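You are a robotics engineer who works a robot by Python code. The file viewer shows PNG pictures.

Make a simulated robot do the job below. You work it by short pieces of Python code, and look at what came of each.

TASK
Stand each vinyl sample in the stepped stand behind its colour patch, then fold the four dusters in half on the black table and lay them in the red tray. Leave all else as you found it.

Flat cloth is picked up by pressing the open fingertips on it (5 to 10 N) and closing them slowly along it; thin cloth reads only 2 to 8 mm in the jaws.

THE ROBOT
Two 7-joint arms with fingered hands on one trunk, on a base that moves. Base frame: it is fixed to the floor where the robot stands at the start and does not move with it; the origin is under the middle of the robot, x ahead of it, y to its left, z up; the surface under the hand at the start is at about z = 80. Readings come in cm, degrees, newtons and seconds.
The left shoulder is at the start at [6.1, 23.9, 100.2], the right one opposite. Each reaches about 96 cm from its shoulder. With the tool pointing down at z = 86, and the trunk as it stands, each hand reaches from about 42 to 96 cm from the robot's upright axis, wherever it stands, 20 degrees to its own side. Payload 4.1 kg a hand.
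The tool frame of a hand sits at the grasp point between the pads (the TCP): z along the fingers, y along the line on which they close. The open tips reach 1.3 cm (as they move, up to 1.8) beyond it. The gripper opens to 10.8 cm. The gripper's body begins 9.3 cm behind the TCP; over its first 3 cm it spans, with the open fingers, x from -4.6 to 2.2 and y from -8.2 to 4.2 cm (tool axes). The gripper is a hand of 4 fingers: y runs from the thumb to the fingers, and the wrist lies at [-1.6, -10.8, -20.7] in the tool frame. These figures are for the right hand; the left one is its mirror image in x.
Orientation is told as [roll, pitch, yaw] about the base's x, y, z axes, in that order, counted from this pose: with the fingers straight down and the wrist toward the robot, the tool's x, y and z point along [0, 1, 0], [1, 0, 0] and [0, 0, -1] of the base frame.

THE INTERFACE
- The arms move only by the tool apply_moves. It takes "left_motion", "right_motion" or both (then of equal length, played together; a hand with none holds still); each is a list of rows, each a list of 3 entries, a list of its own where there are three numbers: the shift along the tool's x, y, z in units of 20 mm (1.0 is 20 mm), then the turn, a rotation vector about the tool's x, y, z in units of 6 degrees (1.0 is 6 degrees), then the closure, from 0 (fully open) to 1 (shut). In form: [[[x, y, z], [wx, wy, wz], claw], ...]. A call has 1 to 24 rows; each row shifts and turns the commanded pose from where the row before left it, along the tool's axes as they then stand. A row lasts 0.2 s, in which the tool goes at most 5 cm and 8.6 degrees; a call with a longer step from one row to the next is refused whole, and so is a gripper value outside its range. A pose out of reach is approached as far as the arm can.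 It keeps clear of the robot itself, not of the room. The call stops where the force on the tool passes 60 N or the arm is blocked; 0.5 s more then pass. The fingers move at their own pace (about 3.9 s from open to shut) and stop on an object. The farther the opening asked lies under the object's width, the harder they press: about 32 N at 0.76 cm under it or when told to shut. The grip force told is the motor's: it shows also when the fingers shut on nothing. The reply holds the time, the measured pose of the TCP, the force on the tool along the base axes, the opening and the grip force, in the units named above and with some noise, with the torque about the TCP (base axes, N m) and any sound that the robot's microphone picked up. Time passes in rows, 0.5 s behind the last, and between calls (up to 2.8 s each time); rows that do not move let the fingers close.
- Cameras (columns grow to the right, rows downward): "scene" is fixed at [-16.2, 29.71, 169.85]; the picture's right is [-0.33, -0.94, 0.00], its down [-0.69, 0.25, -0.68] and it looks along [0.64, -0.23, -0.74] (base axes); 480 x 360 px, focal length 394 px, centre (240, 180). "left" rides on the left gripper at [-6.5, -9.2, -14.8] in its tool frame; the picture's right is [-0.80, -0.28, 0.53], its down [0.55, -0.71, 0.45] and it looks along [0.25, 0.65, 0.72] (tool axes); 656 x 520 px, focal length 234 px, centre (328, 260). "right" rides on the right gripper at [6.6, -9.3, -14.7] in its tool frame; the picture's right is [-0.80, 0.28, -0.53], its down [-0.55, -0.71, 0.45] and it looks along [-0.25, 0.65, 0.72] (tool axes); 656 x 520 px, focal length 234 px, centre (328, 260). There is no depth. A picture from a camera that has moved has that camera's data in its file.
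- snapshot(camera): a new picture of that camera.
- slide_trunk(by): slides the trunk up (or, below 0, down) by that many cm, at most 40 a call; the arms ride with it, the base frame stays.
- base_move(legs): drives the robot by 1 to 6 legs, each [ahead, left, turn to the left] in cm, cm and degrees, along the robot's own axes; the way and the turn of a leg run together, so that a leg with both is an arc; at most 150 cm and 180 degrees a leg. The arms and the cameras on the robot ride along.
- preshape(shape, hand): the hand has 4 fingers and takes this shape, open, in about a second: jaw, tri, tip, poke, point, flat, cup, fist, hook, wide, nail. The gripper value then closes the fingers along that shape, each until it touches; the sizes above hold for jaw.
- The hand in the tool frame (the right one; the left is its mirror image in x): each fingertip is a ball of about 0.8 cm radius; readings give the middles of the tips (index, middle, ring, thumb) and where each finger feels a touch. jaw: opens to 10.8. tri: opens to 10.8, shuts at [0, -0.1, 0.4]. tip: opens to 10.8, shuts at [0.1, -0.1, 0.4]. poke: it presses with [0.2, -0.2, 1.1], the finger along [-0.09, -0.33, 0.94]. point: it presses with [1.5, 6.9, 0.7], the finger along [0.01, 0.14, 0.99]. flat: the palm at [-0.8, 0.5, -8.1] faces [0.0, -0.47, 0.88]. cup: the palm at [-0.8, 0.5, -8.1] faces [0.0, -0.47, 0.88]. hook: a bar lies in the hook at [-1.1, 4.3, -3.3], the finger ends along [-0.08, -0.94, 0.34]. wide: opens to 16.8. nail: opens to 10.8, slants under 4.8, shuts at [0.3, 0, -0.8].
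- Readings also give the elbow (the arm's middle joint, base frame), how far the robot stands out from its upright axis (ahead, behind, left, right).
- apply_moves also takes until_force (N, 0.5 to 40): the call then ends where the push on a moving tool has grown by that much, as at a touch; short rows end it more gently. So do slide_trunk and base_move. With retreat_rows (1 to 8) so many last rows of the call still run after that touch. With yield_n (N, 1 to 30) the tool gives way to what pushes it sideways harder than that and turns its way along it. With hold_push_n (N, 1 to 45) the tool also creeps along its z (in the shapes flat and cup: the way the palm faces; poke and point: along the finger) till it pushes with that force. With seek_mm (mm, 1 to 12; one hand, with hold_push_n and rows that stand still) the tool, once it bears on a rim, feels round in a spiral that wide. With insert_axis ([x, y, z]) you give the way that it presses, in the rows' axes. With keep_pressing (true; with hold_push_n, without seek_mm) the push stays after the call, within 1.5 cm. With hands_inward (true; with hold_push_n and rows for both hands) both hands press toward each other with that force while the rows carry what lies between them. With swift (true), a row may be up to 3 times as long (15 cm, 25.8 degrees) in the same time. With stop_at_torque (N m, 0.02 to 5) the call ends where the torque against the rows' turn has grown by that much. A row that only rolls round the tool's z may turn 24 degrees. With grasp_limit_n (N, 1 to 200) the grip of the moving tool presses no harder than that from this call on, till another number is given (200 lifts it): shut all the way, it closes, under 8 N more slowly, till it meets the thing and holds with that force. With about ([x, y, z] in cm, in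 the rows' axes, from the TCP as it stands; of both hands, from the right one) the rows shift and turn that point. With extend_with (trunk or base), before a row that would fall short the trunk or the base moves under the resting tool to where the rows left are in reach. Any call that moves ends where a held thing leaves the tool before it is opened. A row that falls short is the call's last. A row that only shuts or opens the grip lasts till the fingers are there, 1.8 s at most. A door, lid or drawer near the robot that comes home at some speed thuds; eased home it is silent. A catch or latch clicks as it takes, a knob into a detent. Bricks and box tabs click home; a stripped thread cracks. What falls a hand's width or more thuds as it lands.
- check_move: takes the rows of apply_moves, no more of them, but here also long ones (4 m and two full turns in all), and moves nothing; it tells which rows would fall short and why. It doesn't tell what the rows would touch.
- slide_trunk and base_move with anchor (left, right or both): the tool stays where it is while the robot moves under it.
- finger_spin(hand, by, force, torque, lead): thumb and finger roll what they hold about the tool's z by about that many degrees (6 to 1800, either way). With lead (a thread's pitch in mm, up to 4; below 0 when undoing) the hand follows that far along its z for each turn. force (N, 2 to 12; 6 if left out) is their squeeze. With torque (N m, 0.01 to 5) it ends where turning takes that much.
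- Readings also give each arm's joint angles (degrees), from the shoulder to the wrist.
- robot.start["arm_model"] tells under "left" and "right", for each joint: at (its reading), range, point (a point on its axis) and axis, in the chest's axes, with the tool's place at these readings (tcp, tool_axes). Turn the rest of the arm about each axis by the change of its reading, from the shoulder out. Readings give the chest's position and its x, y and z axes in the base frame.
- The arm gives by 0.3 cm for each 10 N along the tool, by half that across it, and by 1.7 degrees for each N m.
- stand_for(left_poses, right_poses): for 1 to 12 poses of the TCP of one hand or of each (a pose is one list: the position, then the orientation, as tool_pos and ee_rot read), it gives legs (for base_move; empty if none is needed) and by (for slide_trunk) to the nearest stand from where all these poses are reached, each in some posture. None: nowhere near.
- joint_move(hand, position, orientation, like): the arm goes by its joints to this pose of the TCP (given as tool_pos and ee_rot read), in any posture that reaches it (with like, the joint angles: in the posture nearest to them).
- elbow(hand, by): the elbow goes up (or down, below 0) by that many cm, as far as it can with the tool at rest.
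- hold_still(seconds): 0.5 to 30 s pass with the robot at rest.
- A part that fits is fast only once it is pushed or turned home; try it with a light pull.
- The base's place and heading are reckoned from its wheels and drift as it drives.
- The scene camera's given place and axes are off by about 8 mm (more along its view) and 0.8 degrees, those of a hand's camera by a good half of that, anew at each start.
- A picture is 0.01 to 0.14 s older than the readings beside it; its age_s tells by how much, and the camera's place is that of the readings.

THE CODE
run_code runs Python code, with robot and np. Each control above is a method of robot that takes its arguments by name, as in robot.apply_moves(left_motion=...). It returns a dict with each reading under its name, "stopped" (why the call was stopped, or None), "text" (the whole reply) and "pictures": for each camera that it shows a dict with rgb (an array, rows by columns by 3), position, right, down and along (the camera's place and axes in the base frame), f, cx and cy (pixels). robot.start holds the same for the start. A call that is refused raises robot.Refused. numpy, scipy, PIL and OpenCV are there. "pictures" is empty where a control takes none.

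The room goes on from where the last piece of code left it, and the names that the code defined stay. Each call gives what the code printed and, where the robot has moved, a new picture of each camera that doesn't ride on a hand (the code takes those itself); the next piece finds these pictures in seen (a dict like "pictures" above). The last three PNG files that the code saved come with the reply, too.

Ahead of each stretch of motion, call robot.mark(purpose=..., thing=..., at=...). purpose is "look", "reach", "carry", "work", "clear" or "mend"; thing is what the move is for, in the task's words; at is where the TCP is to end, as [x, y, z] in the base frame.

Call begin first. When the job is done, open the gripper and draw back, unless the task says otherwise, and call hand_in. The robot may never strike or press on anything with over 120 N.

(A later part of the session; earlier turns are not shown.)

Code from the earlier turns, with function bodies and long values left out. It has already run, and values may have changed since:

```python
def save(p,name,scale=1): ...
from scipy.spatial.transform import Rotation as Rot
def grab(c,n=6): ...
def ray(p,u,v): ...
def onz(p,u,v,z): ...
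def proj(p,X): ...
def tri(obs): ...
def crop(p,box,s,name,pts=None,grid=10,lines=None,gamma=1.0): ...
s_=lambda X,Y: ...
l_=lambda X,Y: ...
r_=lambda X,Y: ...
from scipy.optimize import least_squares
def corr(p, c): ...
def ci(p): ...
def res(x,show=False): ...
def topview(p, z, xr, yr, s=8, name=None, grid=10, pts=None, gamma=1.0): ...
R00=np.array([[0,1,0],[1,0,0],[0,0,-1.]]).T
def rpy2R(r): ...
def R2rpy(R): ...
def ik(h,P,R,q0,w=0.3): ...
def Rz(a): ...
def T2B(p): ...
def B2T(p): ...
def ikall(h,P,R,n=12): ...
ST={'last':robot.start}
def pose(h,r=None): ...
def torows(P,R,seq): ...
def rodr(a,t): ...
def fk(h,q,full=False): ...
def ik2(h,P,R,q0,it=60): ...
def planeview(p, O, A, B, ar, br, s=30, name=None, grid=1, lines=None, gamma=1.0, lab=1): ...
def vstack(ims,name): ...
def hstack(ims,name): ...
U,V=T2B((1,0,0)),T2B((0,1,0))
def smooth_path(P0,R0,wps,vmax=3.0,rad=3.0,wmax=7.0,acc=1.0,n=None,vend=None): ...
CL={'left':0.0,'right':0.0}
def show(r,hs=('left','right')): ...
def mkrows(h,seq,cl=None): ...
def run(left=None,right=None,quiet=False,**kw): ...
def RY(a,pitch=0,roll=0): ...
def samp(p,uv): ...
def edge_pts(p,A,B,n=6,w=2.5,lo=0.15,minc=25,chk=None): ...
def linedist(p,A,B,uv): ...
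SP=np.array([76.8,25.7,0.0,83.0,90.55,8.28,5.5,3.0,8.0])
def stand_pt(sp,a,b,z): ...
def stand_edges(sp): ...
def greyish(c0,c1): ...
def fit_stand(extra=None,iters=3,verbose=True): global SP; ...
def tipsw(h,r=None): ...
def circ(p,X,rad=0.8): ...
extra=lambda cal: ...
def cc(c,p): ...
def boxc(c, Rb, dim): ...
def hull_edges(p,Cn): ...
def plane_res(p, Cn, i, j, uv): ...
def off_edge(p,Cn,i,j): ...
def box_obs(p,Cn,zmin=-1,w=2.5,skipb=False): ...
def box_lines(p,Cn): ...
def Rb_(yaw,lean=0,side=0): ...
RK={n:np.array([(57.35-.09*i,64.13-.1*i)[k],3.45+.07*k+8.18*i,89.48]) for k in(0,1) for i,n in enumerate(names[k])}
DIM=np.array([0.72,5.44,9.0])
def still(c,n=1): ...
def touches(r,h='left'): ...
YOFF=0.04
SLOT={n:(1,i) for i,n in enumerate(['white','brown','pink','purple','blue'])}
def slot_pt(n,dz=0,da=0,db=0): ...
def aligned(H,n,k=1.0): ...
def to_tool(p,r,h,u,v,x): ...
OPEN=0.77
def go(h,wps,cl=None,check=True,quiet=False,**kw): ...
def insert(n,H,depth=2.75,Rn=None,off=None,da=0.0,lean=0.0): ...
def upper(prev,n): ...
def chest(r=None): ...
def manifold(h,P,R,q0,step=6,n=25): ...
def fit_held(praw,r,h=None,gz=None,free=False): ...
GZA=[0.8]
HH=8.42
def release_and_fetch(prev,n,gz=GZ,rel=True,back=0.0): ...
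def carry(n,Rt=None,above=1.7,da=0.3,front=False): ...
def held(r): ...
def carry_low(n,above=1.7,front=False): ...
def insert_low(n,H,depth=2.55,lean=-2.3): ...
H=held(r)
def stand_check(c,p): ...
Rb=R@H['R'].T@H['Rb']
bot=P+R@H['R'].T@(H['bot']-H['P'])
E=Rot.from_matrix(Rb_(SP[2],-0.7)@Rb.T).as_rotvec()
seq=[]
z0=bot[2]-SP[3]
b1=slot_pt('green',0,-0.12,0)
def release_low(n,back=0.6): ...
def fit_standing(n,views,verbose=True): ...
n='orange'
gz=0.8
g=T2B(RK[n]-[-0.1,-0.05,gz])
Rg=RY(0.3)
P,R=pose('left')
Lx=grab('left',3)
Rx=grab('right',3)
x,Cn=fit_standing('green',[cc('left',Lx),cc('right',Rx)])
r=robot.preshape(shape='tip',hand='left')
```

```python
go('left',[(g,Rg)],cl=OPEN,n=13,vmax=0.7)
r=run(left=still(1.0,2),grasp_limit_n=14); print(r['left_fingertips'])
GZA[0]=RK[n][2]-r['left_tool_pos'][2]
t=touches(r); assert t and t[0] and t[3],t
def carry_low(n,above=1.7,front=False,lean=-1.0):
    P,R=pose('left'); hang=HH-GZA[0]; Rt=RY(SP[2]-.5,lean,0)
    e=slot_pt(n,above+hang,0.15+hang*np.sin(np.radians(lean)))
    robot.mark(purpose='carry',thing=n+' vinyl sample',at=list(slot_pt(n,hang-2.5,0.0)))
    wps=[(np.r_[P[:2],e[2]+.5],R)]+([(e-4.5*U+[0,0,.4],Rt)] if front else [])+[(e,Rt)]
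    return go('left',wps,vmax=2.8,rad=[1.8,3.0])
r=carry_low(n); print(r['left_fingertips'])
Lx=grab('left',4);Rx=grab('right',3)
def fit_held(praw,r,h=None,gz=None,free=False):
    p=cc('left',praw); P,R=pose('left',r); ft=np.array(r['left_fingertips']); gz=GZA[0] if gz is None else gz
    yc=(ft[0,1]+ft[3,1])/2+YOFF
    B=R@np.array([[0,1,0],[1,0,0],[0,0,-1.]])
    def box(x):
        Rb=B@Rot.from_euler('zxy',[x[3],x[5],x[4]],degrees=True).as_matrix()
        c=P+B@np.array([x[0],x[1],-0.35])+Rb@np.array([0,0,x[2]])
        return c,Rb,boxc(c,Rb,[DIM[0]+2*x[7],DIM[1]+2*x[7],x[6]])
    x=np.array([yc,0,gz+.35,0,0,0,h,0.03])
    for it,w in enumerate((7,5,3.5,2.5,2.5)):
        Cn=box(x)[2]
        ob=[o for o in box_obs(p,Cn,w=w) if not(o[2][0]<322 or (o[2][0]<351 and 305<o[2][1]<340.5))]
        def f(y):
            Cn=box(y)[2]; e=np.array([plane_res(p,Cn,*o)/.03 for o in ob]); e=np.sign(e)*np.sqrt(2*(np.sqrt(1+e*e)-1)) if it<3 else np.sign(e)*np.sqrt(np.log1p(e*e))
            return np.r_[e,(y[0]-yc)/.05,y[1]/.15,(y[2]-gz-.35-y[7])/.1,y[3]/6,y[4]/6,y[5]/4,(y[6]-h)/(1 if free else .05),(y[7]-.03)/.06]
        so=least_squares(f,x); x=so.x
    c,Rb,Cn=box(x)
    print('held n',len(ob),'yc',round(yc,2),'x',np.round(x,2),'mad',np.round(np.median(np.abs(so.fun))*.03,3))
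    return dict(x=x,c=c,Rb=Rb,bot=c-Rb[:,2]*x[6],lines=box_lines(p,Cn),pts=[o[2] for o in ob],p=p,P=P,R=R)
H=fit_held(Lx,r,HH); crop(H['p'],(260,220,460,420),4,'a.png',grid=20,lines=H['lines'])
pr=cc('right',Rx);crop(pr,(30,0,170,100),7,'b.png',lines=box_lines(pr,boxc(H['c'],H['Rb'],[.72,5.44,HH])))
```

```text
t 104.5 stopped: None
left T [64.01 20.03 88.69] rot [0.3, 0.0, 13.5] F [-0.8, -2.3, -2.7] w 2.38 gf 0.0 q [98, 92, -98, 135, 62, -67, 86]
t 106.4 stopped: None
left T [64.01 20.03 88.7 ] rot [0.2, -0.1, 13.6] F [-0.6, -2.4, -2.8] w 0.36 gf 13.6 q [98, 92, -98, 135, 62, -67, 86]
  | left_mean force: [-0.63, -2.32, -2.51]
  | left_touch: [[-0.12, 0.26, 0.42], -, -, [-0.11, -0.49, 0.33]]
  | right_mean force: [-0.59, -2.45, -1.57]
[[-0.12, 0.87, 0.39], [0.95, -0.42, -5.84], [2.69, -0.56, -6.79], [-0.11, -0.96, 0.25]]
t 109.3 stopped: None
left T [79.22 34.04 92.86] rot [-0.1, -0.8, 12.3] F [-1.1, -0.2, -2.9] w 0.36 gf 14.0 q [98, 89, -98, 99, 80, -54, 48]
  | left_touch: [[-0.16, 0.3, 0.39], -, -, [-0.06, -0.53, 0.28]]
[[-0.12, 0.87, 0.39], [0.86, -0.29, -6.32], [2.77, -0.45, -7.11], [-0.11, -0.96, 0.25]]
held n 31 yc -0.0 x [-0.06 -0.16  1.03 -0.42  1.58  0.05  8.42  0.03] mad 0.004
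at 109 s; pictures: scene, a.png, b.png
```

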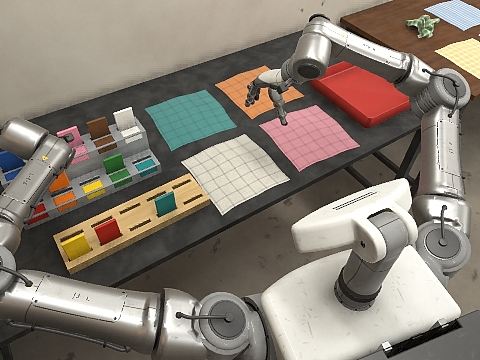

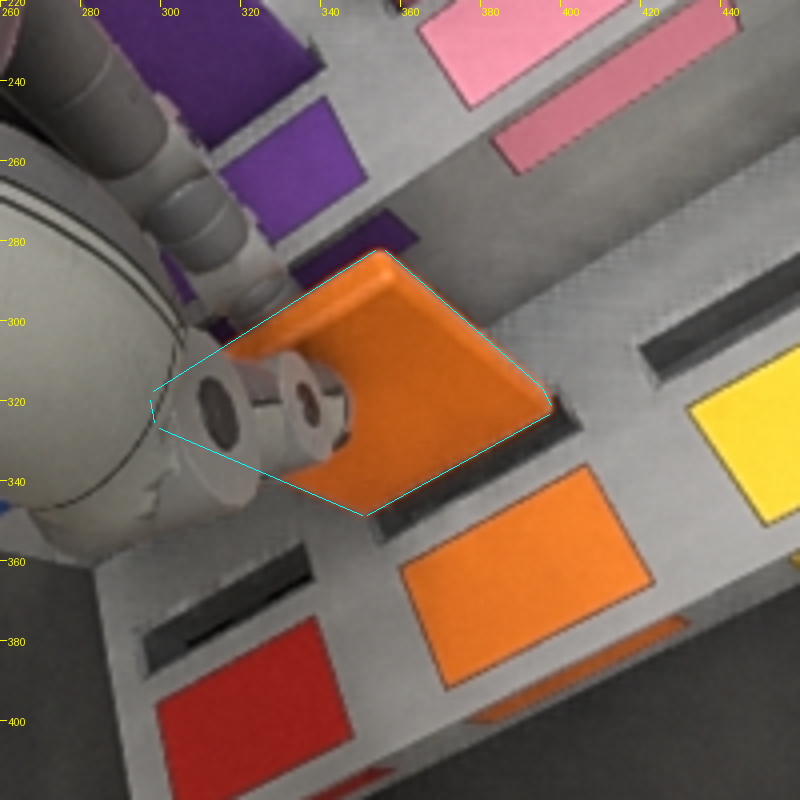

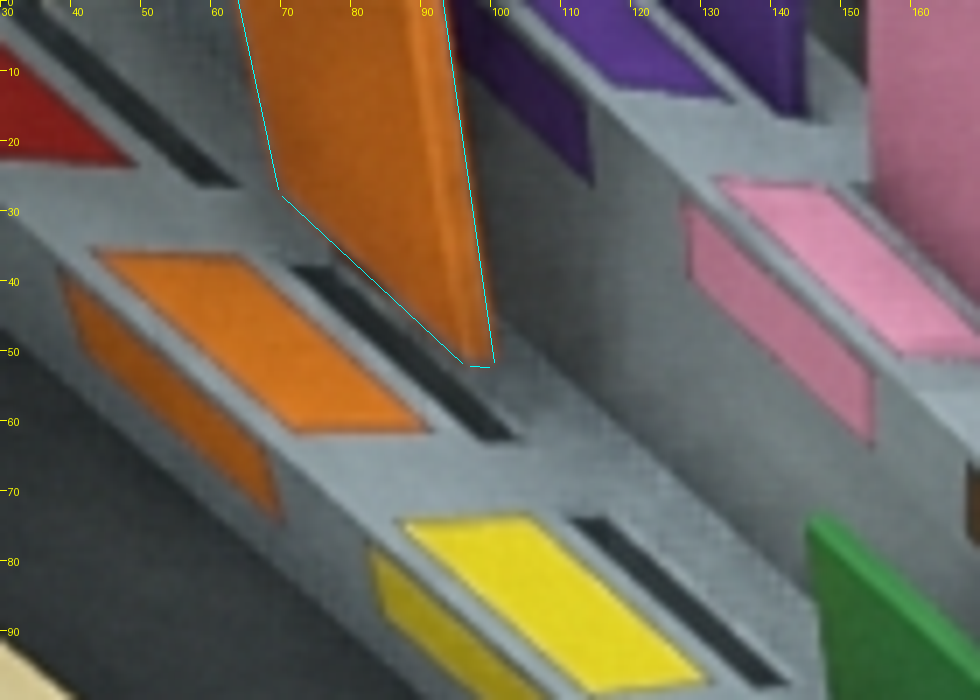

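```python
d=insert_low('orange',H,depth=2.55,lean=-1.0)
Lx=grab('left',3);stand_check('left',Lx)
crop(Lx,(260,200,460,400),3,'a.png',grid=20)
```

```text
bottom off slot (u,v,z) [-0.16 -0.17  1.51] rpy [-0.1 -2.2 13.4]
t 112.2 stopped: None
left T [79.21 34.15 88.82] rot [-0.2, -2.3, 13.2] F [-0.4, -0.8, 0.9] w 0.36 gf 14.3 q [93, 90, -99, 101, 73, -49, 55]
  | left_touch: [[-0.03, 0.25, 0.35], -, -, [-0.02, -0.51, 0.36]]
depth 2.54
left stand shift [-0.04  0.02 -0.03 -0.02] 26
at 112 s; pictures: scene, a.png
```

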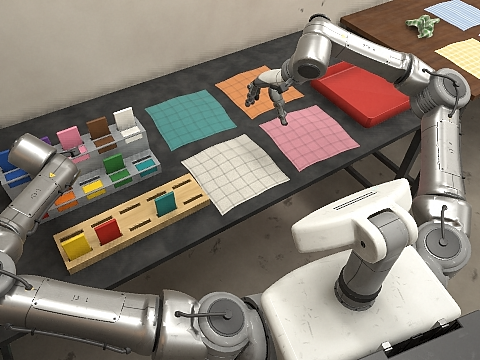

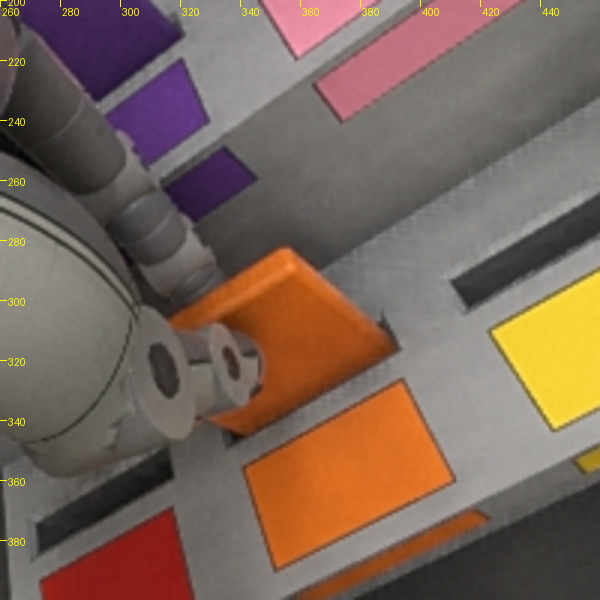

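```python
def lower(prev,n,gz=0.8):
    P,R=pose('left'); g=T2B(RK[n]-[-0.1,-0.05,gz]); Rg=RY(0.3)
    robot.mark(purpose='clear',thing=prev+' vinyl sample',at=list(P+[0,0,4]))
    r=run(left=still(0.865),quiet=True); print('after opening',touches(r),r['left_wrist_force'])
    robot.mark(purpose='reach',thing=n+' vinyl sample',at=list(g))
    P,R=pose('left')
    seq=smooth_path(P,R,[(np.r_[P[:2],93.6],R),(np.r_[g[:2],93.6],Rg),(g,Rg)],vmax=3.2,rad=[2.0,2.8])
    rows=mkrows('left',seq,[0.865 if i<3 else OPEN for i in range(len(seq))])
    ck=robot.check_move(left_motion=rows)['text']; assert 'short' not in ck,ck
    run(left=rows)
    r=run(left=still(1.0,2),grasp_limit_n=14); print(r['left_elbow'])
    GZA[0]=RK[n][2]-r['left_tool_pos'][2]
    t=touches(r); assert t and t[0] and t[3],t
    r=carry_low(n,front=True); H=held(r)
    d=insert_low(n,H,depth=2.55,lean=-1.0)
    crop(grab('left',2),(260,200,460,400),3,'a.png',grid=20)
    return H
H=lower('orange','yellow')
```

```text
after opening [[-0.34, 3.21, -2.16], None, None, None] [-7.2, -2.3, -0.4]
t 116.7 stopped: None
left T [57.34 36.29 88.77] rot [-0.1, 0.2, 13.6] F [1.4, 0.1, -0.6] w 2.51 gf 0.0 q [98, 119, -101, 139, 67, -57, 63]
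t 118.6 stopped: None
left T [57.34 36.29 88.77] rot [-0.1, 0.2, 13.6] F [0.9, 0.7, 0.0] w 0.3 gf 13.6 q [98, 119, -101, 139, 67, -57, 63]
  | left_mean force: [1.23, 0.34, -0.09]
  | left_touch: [[0.0, 0.04, 0.4], -, -, [-0.15, -0.72, 0.32]]
  | right_mean force: [-0.97, -0.9, 0.05]
[4.4, 60.0, 112.4]
t 121.9 stopped: None
left T [79.14 25.84 93.03] rot [-0.1, -0.8, 12.5] F [0.8, -1.7, -0.1] w 0.23 gf 13.9 q [98, 84, -96, 103, 75, -58, 60]
  | left_touch: [[-0.12, 0.13, 0.35], -, -, [-0.14, -0.6, 0.31]]
held n 30 yc -0.3 x [-0.3  -0.15  1.08 -1.41  1.79  0.42  8.42  0.03] mad 0.004
bottom off slot (u,v,z) [-0.46 -0.11  1.71] rpy [-0.4 -2.4 14.4]
t 125.0 stopped: None
left T [79.39 25.98 88.89] rot [-0.6, -2.6, 14.2] F [0.0, -0.6, 0.0] w 0.23 gf 14.2 q [95, 84, -98, 105, 67, -53, 68]
  | left_touch: [[-0.05, 0.16, 0.38], -, -, [-0.11, -0.64, 0.31]]
depth 2.44
at 125 s; pictures: scene, b.png, a.png
```

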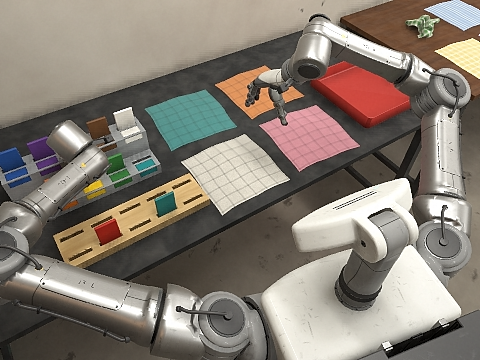

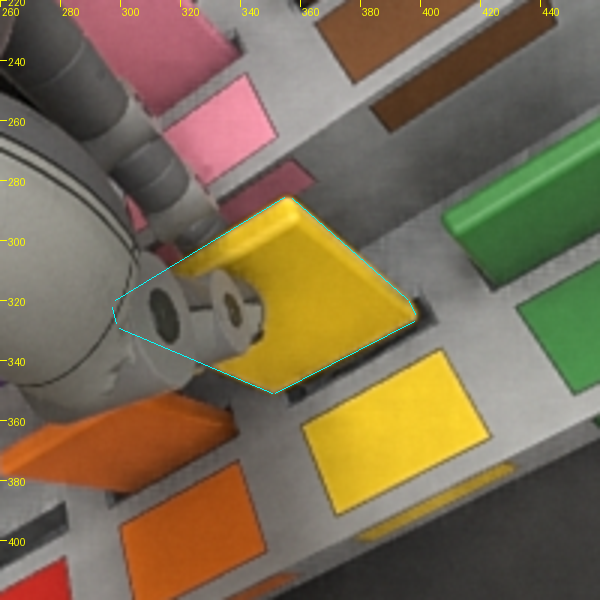

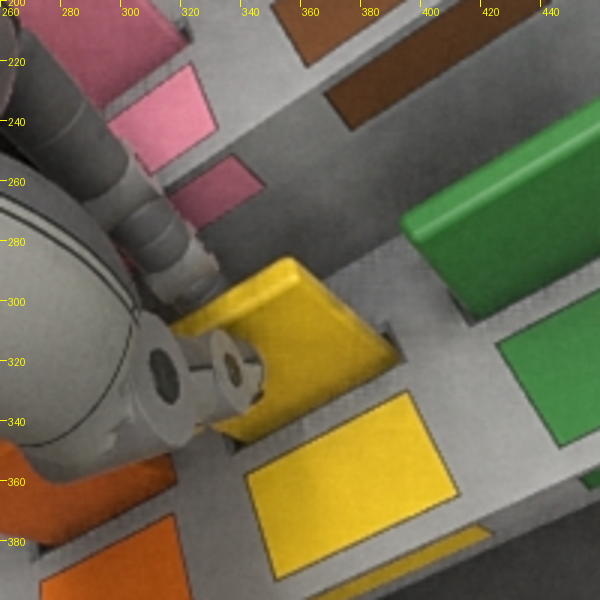

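```python
print(ST['last']['time_s'],B2T(pose('left')[0]))
def rel_low(prev):
    P,R=pose('left'); back=max(0.1,B2T(P)[0]-78.93)
    robot.mark(purpose='clear',thing=prev+' vinyl sample',at=list(P+[0,0,4]))
    seq=[(P-U*back*f+[0,0,z],R) for f,z in((.15,0),(.6,.05),(1,.15))]
    r=run(left=mkrows('left',seq,0.875),quiet=True); print('after opening',touches(r),r['left_wrist_force'],r['left_grip_width'])
def lower(prev,n,gz=0.75):
    g=T2B(RK[n]-[-0.03,-0.03,gz]); Rg=RY(0.3)
    rel_low(prev)
    robot.mark(purpose='reach',thing=n+' vinyl sample',at=list(g))
    P,R=pose('left')
    seq=smooth_path(P,R,[(np.r_[P[:2],93.6],R),(np.r_[g[:2],93.6],Rg),(g,Rg)],vmax=3.2,rad=[2.0,2.8])
    rows=mkrows('left',seq,[0.875 if i<3 else OPEN for i in range(len(seq))])
    ck=robot.check_move(left_motion=rows)['text']; assert 'short' not in ck,ck
    run(left=rows)
    r=run(left=still(1.0,2),grasp_limit_n=14); print(r['left_elbow'])
    GZA[0]=RK[n][2]-r['left_tool_pos'][2]
    t=touches(r); assert t and t[0] and t[3],t
    r=carry_low(n,front=True); H=held(r)
    d=insert_low(n,H,depth=2.55,lean=-1.3)
    crop(grab('left',2),(260,200,460,400),3,'a.png',grid=20)
    return H
H=lower('yellow','red')
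```

```text
125.0 [79.38685611 25.98399464 88.89      ]
after opening [[-0.35, 3.42, -2.14], None, None, None] [-4.4, -0.9, -2.1] 1.32
t 130.3 stopped: None
left T [57.24 28.03 88.81] rot [0.1, -0.1, 14.0] F [-0.2, 0.8, -0.5] w 2.41 gf 0.0 q [121, 109, -124, 144, 60, -64, 79]
t 132.2 stopped: None
left T [57.17 27.98 88.86] rot [0.1, 0.0, 13.7] F [-0.1, 1.0, -0.6] w 0.46 gf 14.2 q [121, 109, -124, 144, 60, -64, 78]
  | left_mean force: [-0.28, 0.73, -0.34]
  | left_touch: [[-0.13, 0.25, 0.43], -, -, [-0.03, -0.51, 0.32]]
  | right_mean force: [0.89, -1.42, -0.61]
[10.8, 59.9, 113.5]
t 135.5 stopped: None
left T [79.32 42.28 93.08] rot [0.0, -0.9, 12.6] F [0.1, 0.7, -1.9] w 0.43 gf 14.0 q [114, 91, -121, 91, 92, -45, 35]
  | left_touch: [[-0.19, 0.21, 0.43], -, -, [0.05, -0.52, 0.36]]
held n 30 yc -0.17 x [-0.18  0.06  0.99  4.2   1.7   3.9   8.42  0.04] mad 0.006
bottom off slot (u,v,z) [-0.23  0.61  1.7 ] rpy [-3.  -2.6  8.8]
t 138.6 stopped: None
left T [79.31 42.1  88.91] rot [-2.7, -2.8, 8.8] F [0.3, 0.2, 1.0] w 0.43 gf 13.9 q [110, 92, -123, 92, 94, -35, 32]
  | left_touch: [[-0.15, 0.28, 0.37], -, -, [0.0, -0.48, 0.23]]
depth 2.49
at 139 s; pictures: scene, b.png, a.png
```

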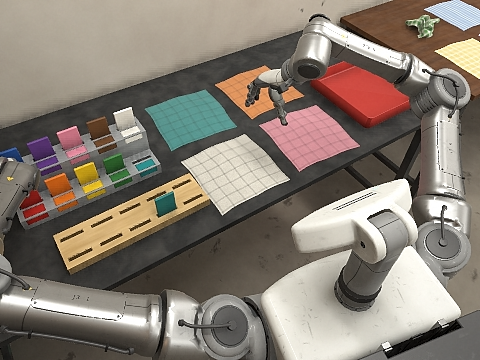

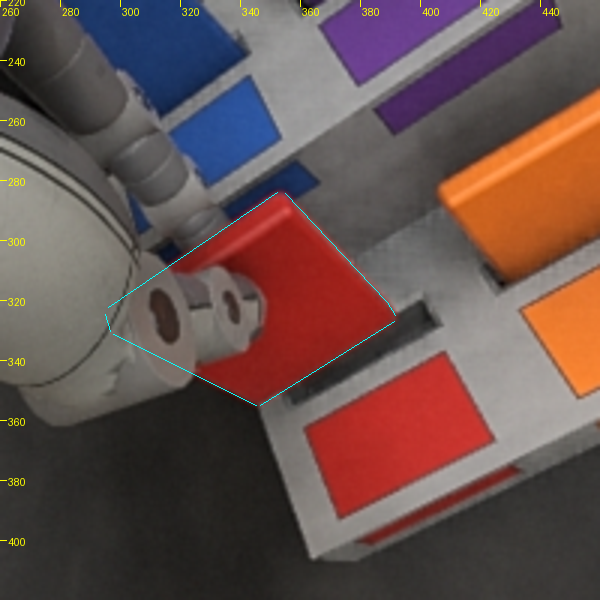

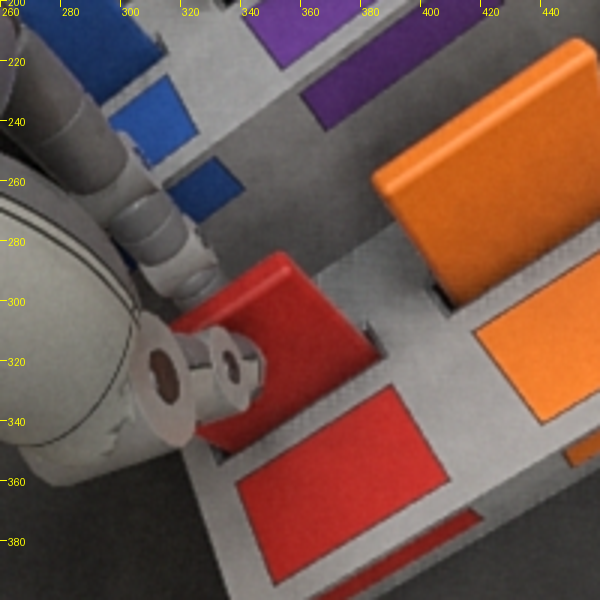

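```python
def rel_low(prev):
    P,R=pose('left'); back=max(0.1,B2T(P)[0]-78.8)
    robot.mark(purpose='clear',thing=prev+' vinyl sample',at=list(P+[0,0,4]))
    seq=[(P-U*back*f+[0,0,z],R) for f,z in((.15,0),(.6,.1),(1,.35))]
    r=run(left=mkrows('left',seq,0.878),quiet=True); print('after opening',touches(r),r['left_wrist_force'],r['left_grip_width'])
H=lower('red','teal')
Lx=grab('left',3);stand_check('left',Lx)
S2=grab('scene',8);save(S2,'c.png',3)
```

```text
after opening [] [1.5, 0.1, -1.6] 1.32
t 145.3 stopped: None
left T [57.31 11.68 88.82] rot [-0.2, 0.0, 13.4] F [0.9, 2.2, -1.5] w 2.38 gf 0.0 q [139, 74, -144, 144, 56, -54, 115]
t 147.2 stopped: None
left T [57.32 11.68 88.82] rot [-0.2, -0.1, 13.5] F [0.8, 1.5, -0.7] w 0.2 gf 14.1 q [139, 74, -144, 144, 56, -54, 115]
  | left_mean force: [0.84, 2.06, -1.1]
  | left_touch: [[-0.25, 0.04, 0.5], -, -, [0.01, -0.69, 0.34]]
  | right_mean force: [0.33, 0.61, -1.92]
[25.2, 47.8, 127.5]
t 150.3 stopped: None
left T [79.11  9.47 93.06] rot [0.0, -0.8, 12.5] F [-0.1, -1.1, -0.9] w 0.17 gf 14.3 q [119, 63, -120, 102, 78, -51, 80]
  | left_touch: [[-0.17, 0.15, 0.57], -, -, [-0.09, -0.62, 0.37]]
held n 31 yc -0.28 x [-0.29 -0.17  0.98 -1.88  1.48  1.66  8.42  0.01] mad 0.004
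bottom off slot (u,v,z) [-0.33  0.05  1.65] rpy [-1.4 -2.4 14.8]
t 153.3 stopped: None
left T [79.2   9.61 88.94] rot [-1.6, -2.3, 15.0] F [-1.2, 1.0, 1.5] w 0.2 gf 13.6 q [115, 64, -122, 104, 69, -48, 91]
  | left_touch: [[-0.13, 0.17, 0.48], -, -, [-0.06, -0.6, 0.29]]
depth 2.48
left stand shift [-0.03 -0.03 -0.05 -0.03] 20
at 153 s; pictures: scene, b.png, a.png, c.png
```

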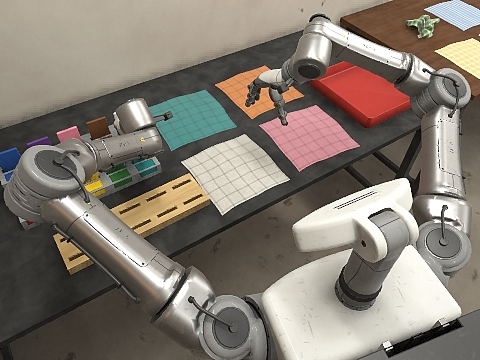

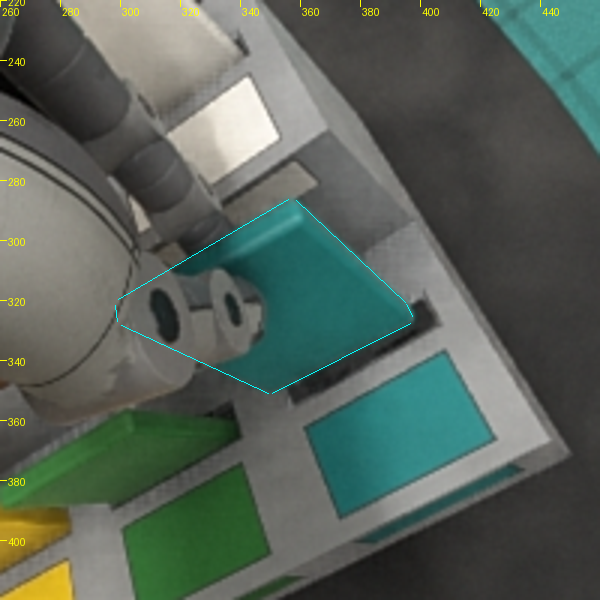

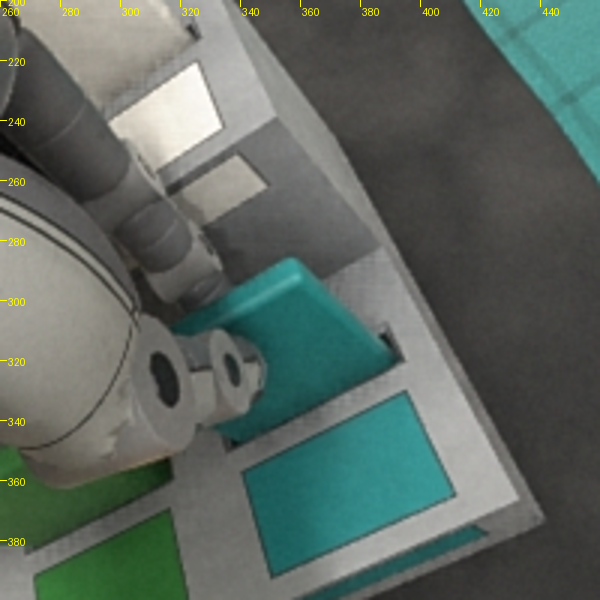

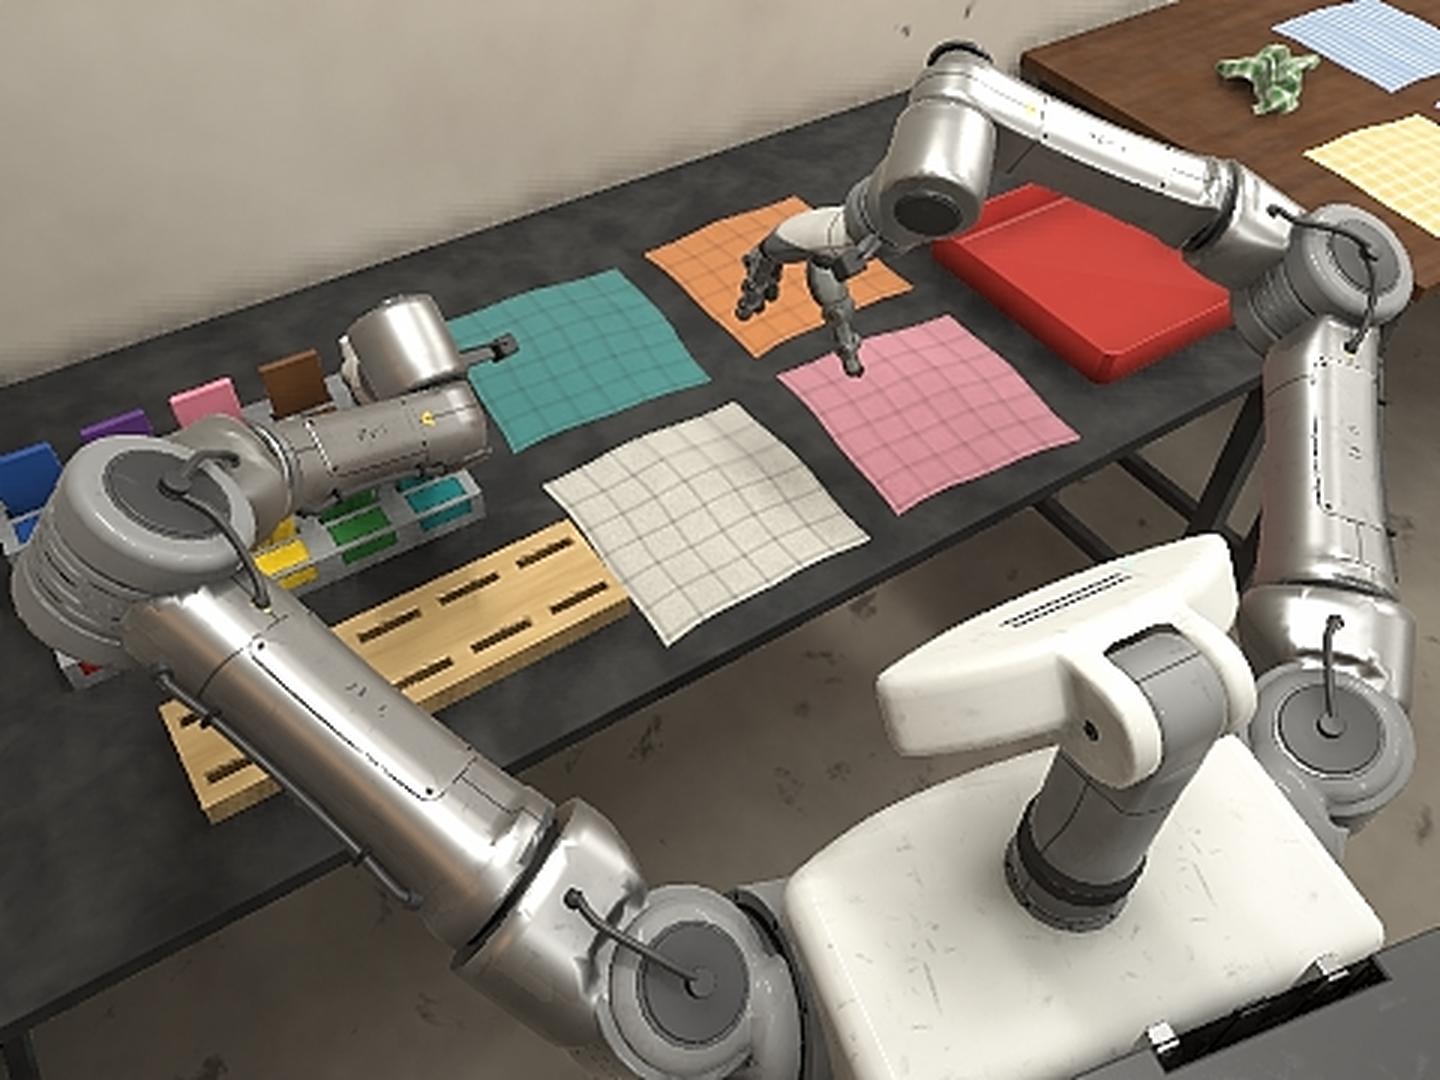

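```python
ZT=80.1
R7=grab('right',4)
ps=cc('scene',S2);pr=cc('right',R7);pl=cc('left',Lx)
planeview(ps,(0,0,ZT+.2),U,V,(42,115),(-105,8),13,'a.png',grid=5)
planeview(pr,(0,0,ZT+.2),U,V,(42,115),(-105,8),13,'b.png',grid=5)
crop(S2,(290,45,450,140),8,'c.png')
```

```text
at 153 s; pictures: a.png, b.png, c.png
```

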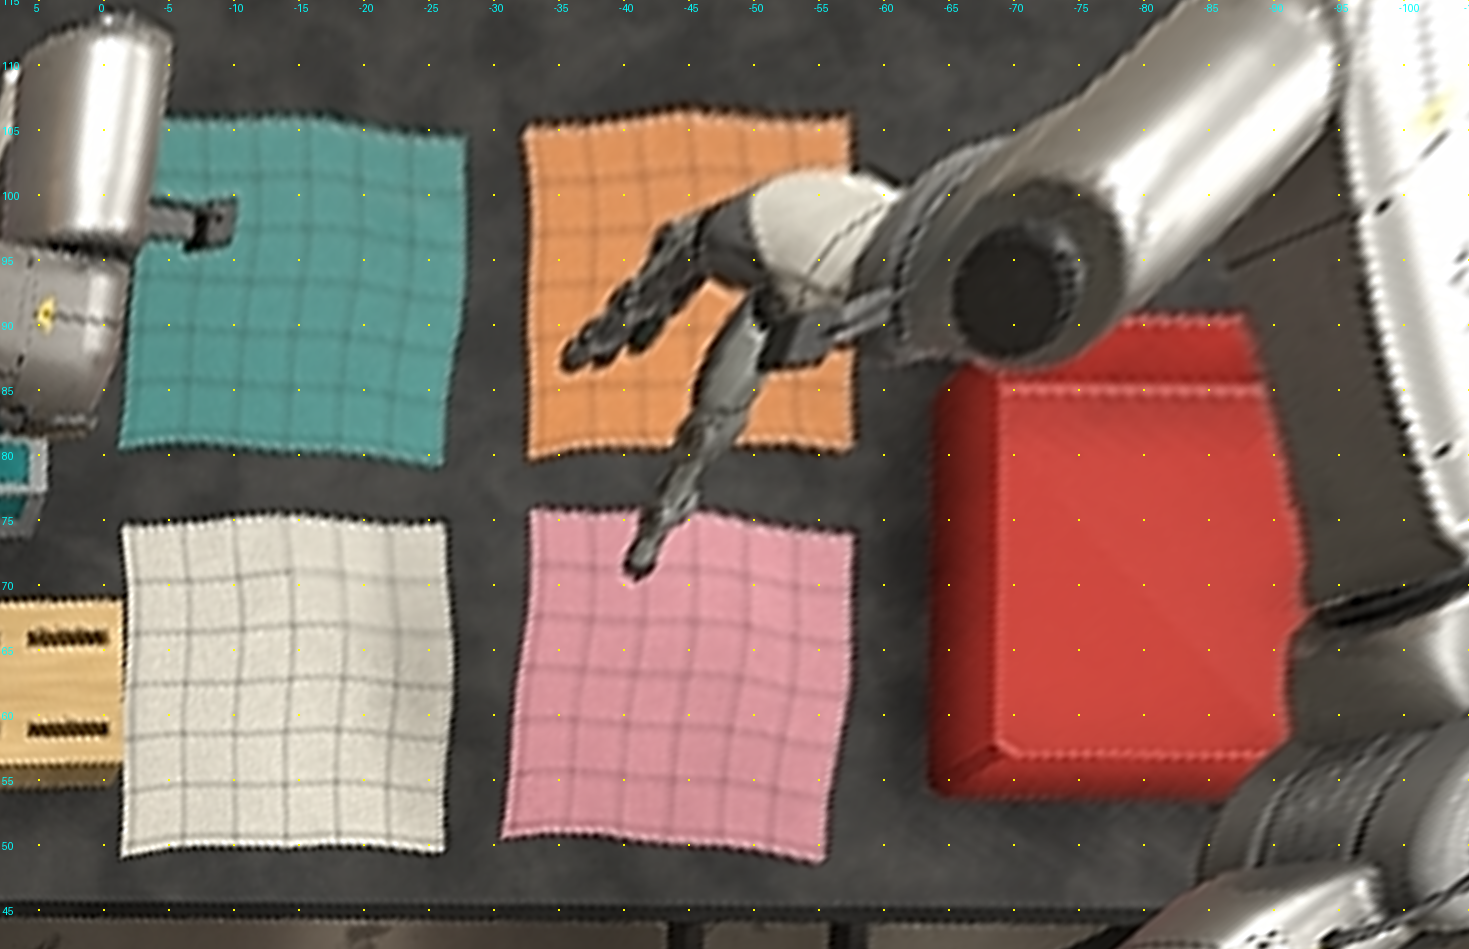

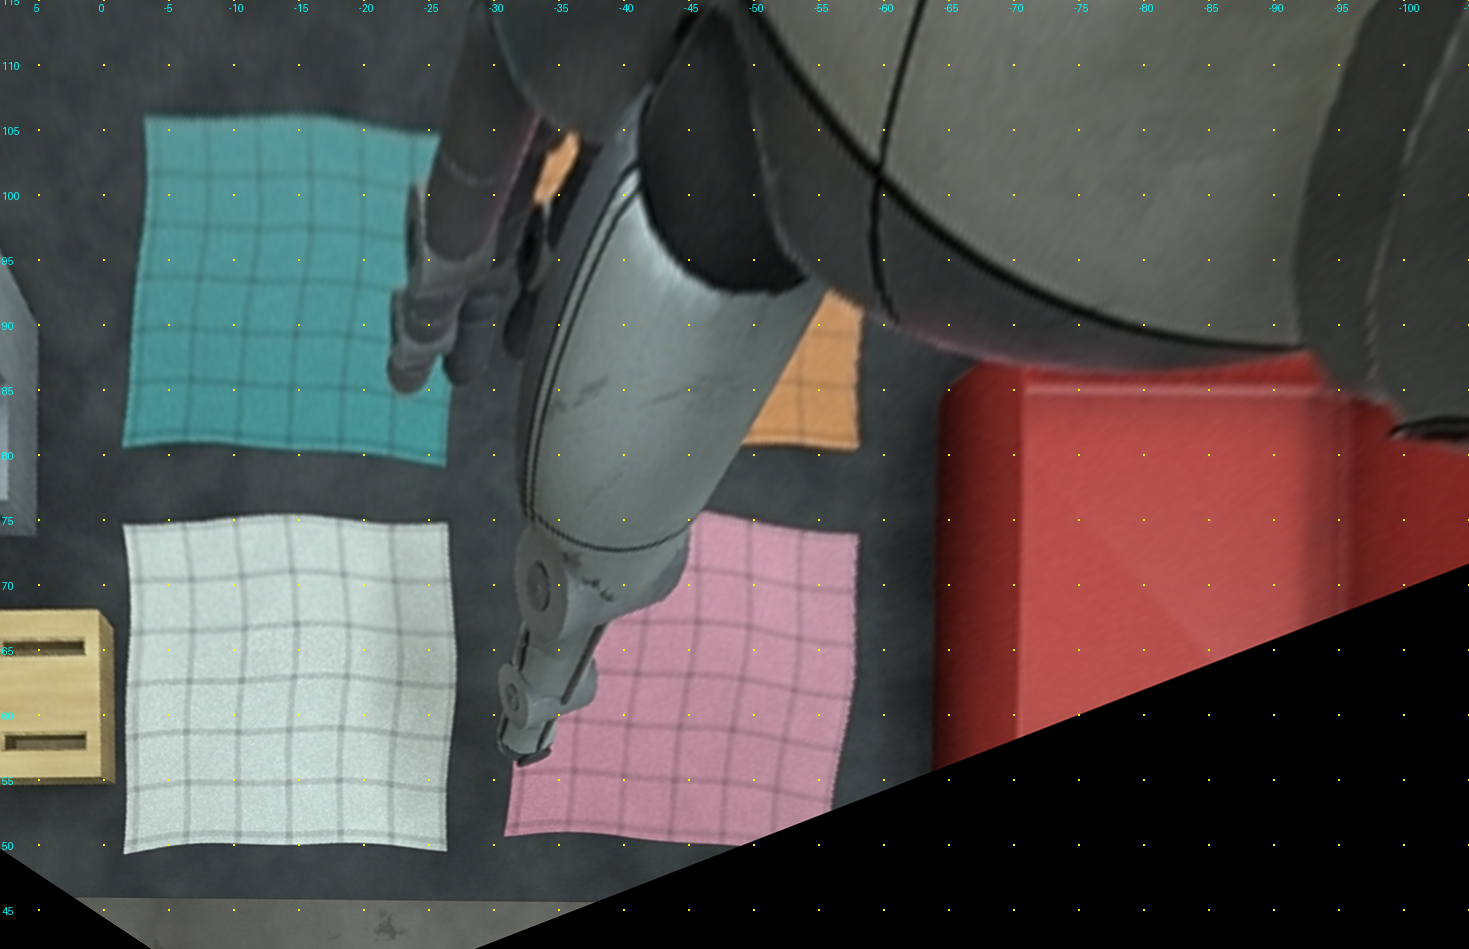

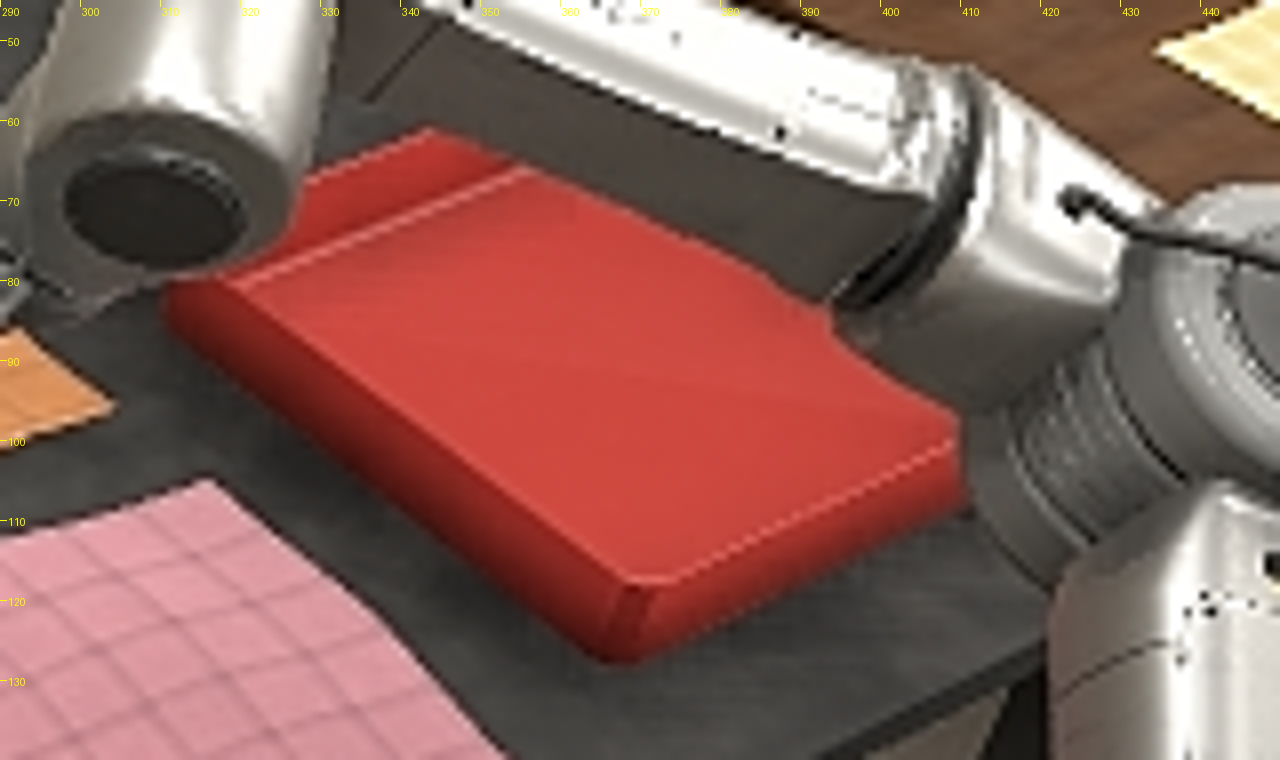

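```python
r=ST['last'];print(r['left_joint angles'],r['right_joint angles'],r['robot x, y, heading'],r['chest position'])
sd={'left':[95,60,-90,107,65,-65,85],'right':[95,55,-70,84,-100,70,-125]}
for tz in (100,92):
  for yc in (-18,-10,0,10,18):
    line=[]
    for x in (48,53,58,70,78,83,87):
        m=[]
        for h,sg in(('left',1),('right',-1)):
            mm=99
            for z in (81,95):
                q,e,mg=ik2(h,np.array([x,yc+sg*10,z-tz]),R00,sd[h],35); mm=min(mm,round(mg) if e<.2 else -round(e)-1)
            m.append(mm)
        line.append('%d:%3d/%3d'%(x,*m))
    print(tz,yc,'  '.join(line))
# things under the table, on the floor or as legs
for nm,(u_,v_) in dict(a=(1040/3,510/3),b=(1110/3,565/3),c=(1120/3,460/3),d=(1200/3,525/3),leg_bot=(1195/3,535/3),leg_top=(1255/3,395/3)).items():
    print(nm,[np.round(B2T(onz(ps,u_,v_,z)),0) for z in(0,15,76)])
crop(S2,(320,100,480,220),7,'a.png',gamma=.6)
```

```text
[114.9, 63.5, -122.0, 104.4, 68.8, -48.3, 90.6] [98.1, 56.8, -60.0, 94.0, -93.9, 80.0, -141.8] [0.17, -0.29, -0.0] [0.44, 0.01, 99.89]
100 -18 48: 12/ 11  53: 19/ 20  58: 27/ 29  70: 43/ 30  78: 44/ 19  83: 36/  9  87: -3/ -2
100 -10 48:  3/  9  53: 10/ 19  58: 19/ 28  70: 42/ 40  78: 46/ 27  83: 48/ 18  87: 38/  7
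100 0 48: -6/ 14  53:  3/ 22  58: 12/ 32  70: 35/ 47  78: 48/ 35  83: 50/ 25  87: 51/ 12
100 10 48:-10/ 24  53:  0/ 31  58:  9/ 40  70: 32/ 45  78: 50/ 39  83: 52/ 27  87: 52/ -8
100 18 48: -9/ 34  53:  1/ 40  58: 10/ 41  70: 33/ 44  78: 52/ 39  83: 53/  9  87: 54/-25
92 -18 48: 12/ 14  53: 19/ 22  58: 27/ 31  70: 41/ 24  78: 42/ 13  83: 19/  4  87: -5/ -7
92 -10 48:  3/ 12  53: 10/ 21  58: 19/ 30  70: 42/ 33  78: 43/ 22  83: 44/ 11  87: -2/ -2
92 0 48: -6/ 16  53:  3/ 25  58: 12/ 34  70: 35/ 42  78: 45/ 29  83: 45/ 18  87: 41/ -2
92 10 48:-10/ 25  53: -1/ 33  58:  9/ 39  70: 32/ 41  78: 46/ 32  83: 47/ 18  87: 47/-20
92 18 48: -9/ 36  53:  1/ 37  58: 10/ 38  70: 33/ 40  78: 47/ 29  83: 48/-13  87: 46/-28
a [array([  90., -112.,    0.]), array([ 81., -99.,  15.]), array([ 46., -47.,  76.])]
b [array([  72., -113.,    0.]), array([  65., -100.,   15.]), array([ 36., -48.,  76.])]
c [array([  91., -136.,    0.]), array([  83., -121.,   15.]), array([ 46., -61.,  76.])]
d [array([  70., -136.,    0.]), array([  63., -121.,   15.]), array([ 34., -60.,  76.])]
leg_bot [array([  68., -133.,    0.]), array([  62., -118.,   15.]), array([ 34., -59.,  76.])]
leg_top [array([  90., -176.,    0.]), array([  81., -158.,   15.]), array([ 46., -83.,  76.])]
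at 153 s; pictures: a.png
```

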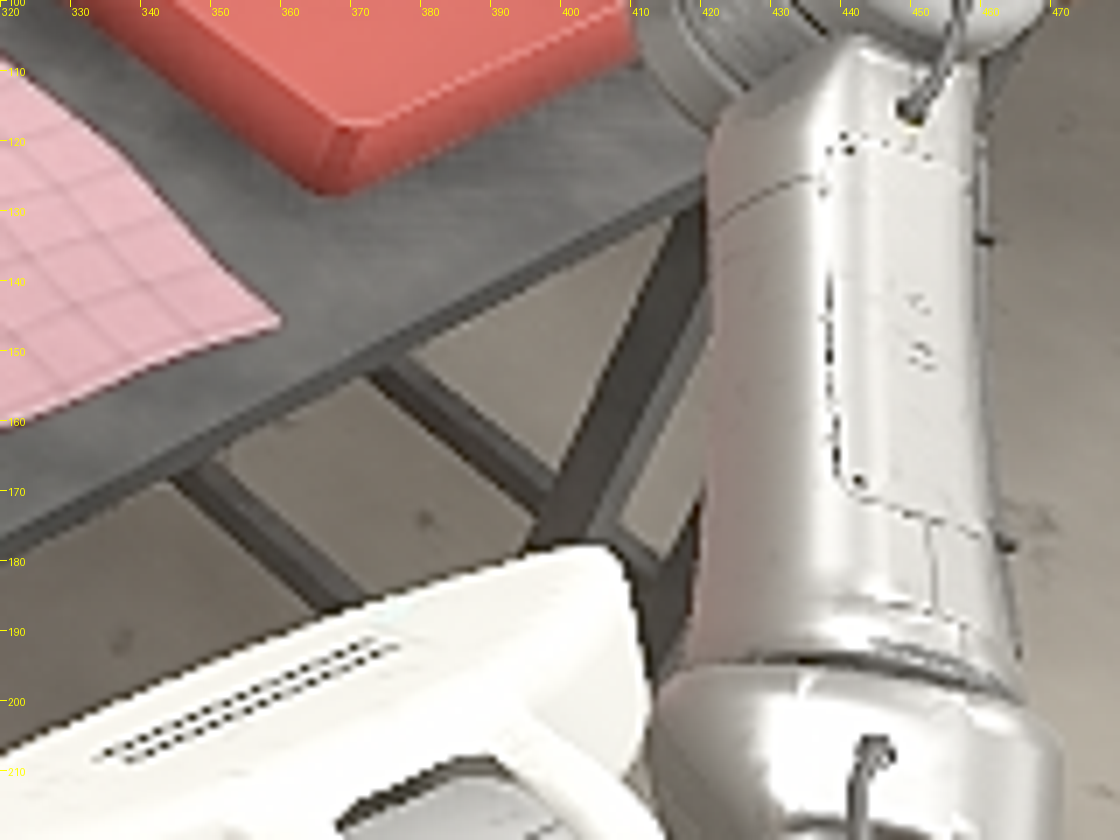

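```python
def go2(wl,wr,cl=None,cr=None,check=True,quiet=False,**kw):
    pk={k:kw.pop(k) for k in list(kw) if k in('vmax','rad','wmax','acc','n','vend')}
    sq={h:smooth_path(*pose(h),w,**pk) for h,w in(('left',wl),('right',wr))}
    N=max(len(s) for s in sq.values()); pk['n']=N
    sq={h:(sq[h] if len(sq[h])==N else smooth_path(*pose(h),w,**pk)) for h,w in(('left',wl),('right',wr))}
    rl,rr=mkrows('left',sq['left'],cl),mkrows('right',sq['right'],cl if cr is None else cr)
    if check:
        ck=robot.check_move(left_motion=rl,right_motion=rr)['text']; assert 'short' not in ck,ck
    return run(left=rl,right=rr,quiet=quiet,**kw)
rel_low('teal')
GL,GR=np.array([62.25,-4.0]),np.array([62.3,-24.6])
robot.mark(purpose='reach',thing='white duster',at=list(T2B([*GL,81.6])))
P,R=pose('left');Pr,Rr=pose('right')
r=go2([(np.r_[P[:2],94.0],R),(T2B([*GL,91]),RY(0))],[(T2B([*GR,91]),RY(0))],cl=0.875,cr=0.0,vmax=3.0,rad=2.2)
for h in('left','right'):
    r=robot.preshape(shape='tri',hand=h);ST['last']=r;CL[h]=0
print(r['left_fingertips'],r['right_fingertips'])
L8=grab('left',3);R8=grab('right',3);S8=grab('scene',4)
vs=[cc('left',L8),cc('right',R8),cc('scene',S8)]
save(L8,'a.png',2);save(R8,'b.png',2);save(S8,'c.png',3)
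```

```text
after opening [[-0.27, 3.6, -2.01], None, None, None] [-2.2, 0.2, -0.2] 1.55
t 158.4 stopped: None
left T [62.36 -4.   91.08] rot [0.1, -0.2, 13.5] F [-1.4, 0.6, -1.1] w 1.32 gf 0.1 q [126, 54, -116, 126, 73, -63, 114]
right T [ 62.32 -24.63  91.11] rot [-0.2, -0.1, 13.3] F [0.1, 0.0, -2.1] w 10.79 gf 0.1 q [90, 55, -66, 94, -106, 73, -132]
[[-0.99, 6.09, 0.36], [0.82, 6.09, 0.41], [2.73, -0.74, -6.0], [0.66, -6.06, 0.18]] [[1.01, 6.08, 0.39], [-1.01, 6.25, 0.42], [-2.72, -0.77, -5.35], [-0.72, -6.1, 0.24]]
at 160 s; pictures: scene, a.png, b.png, c.png
```

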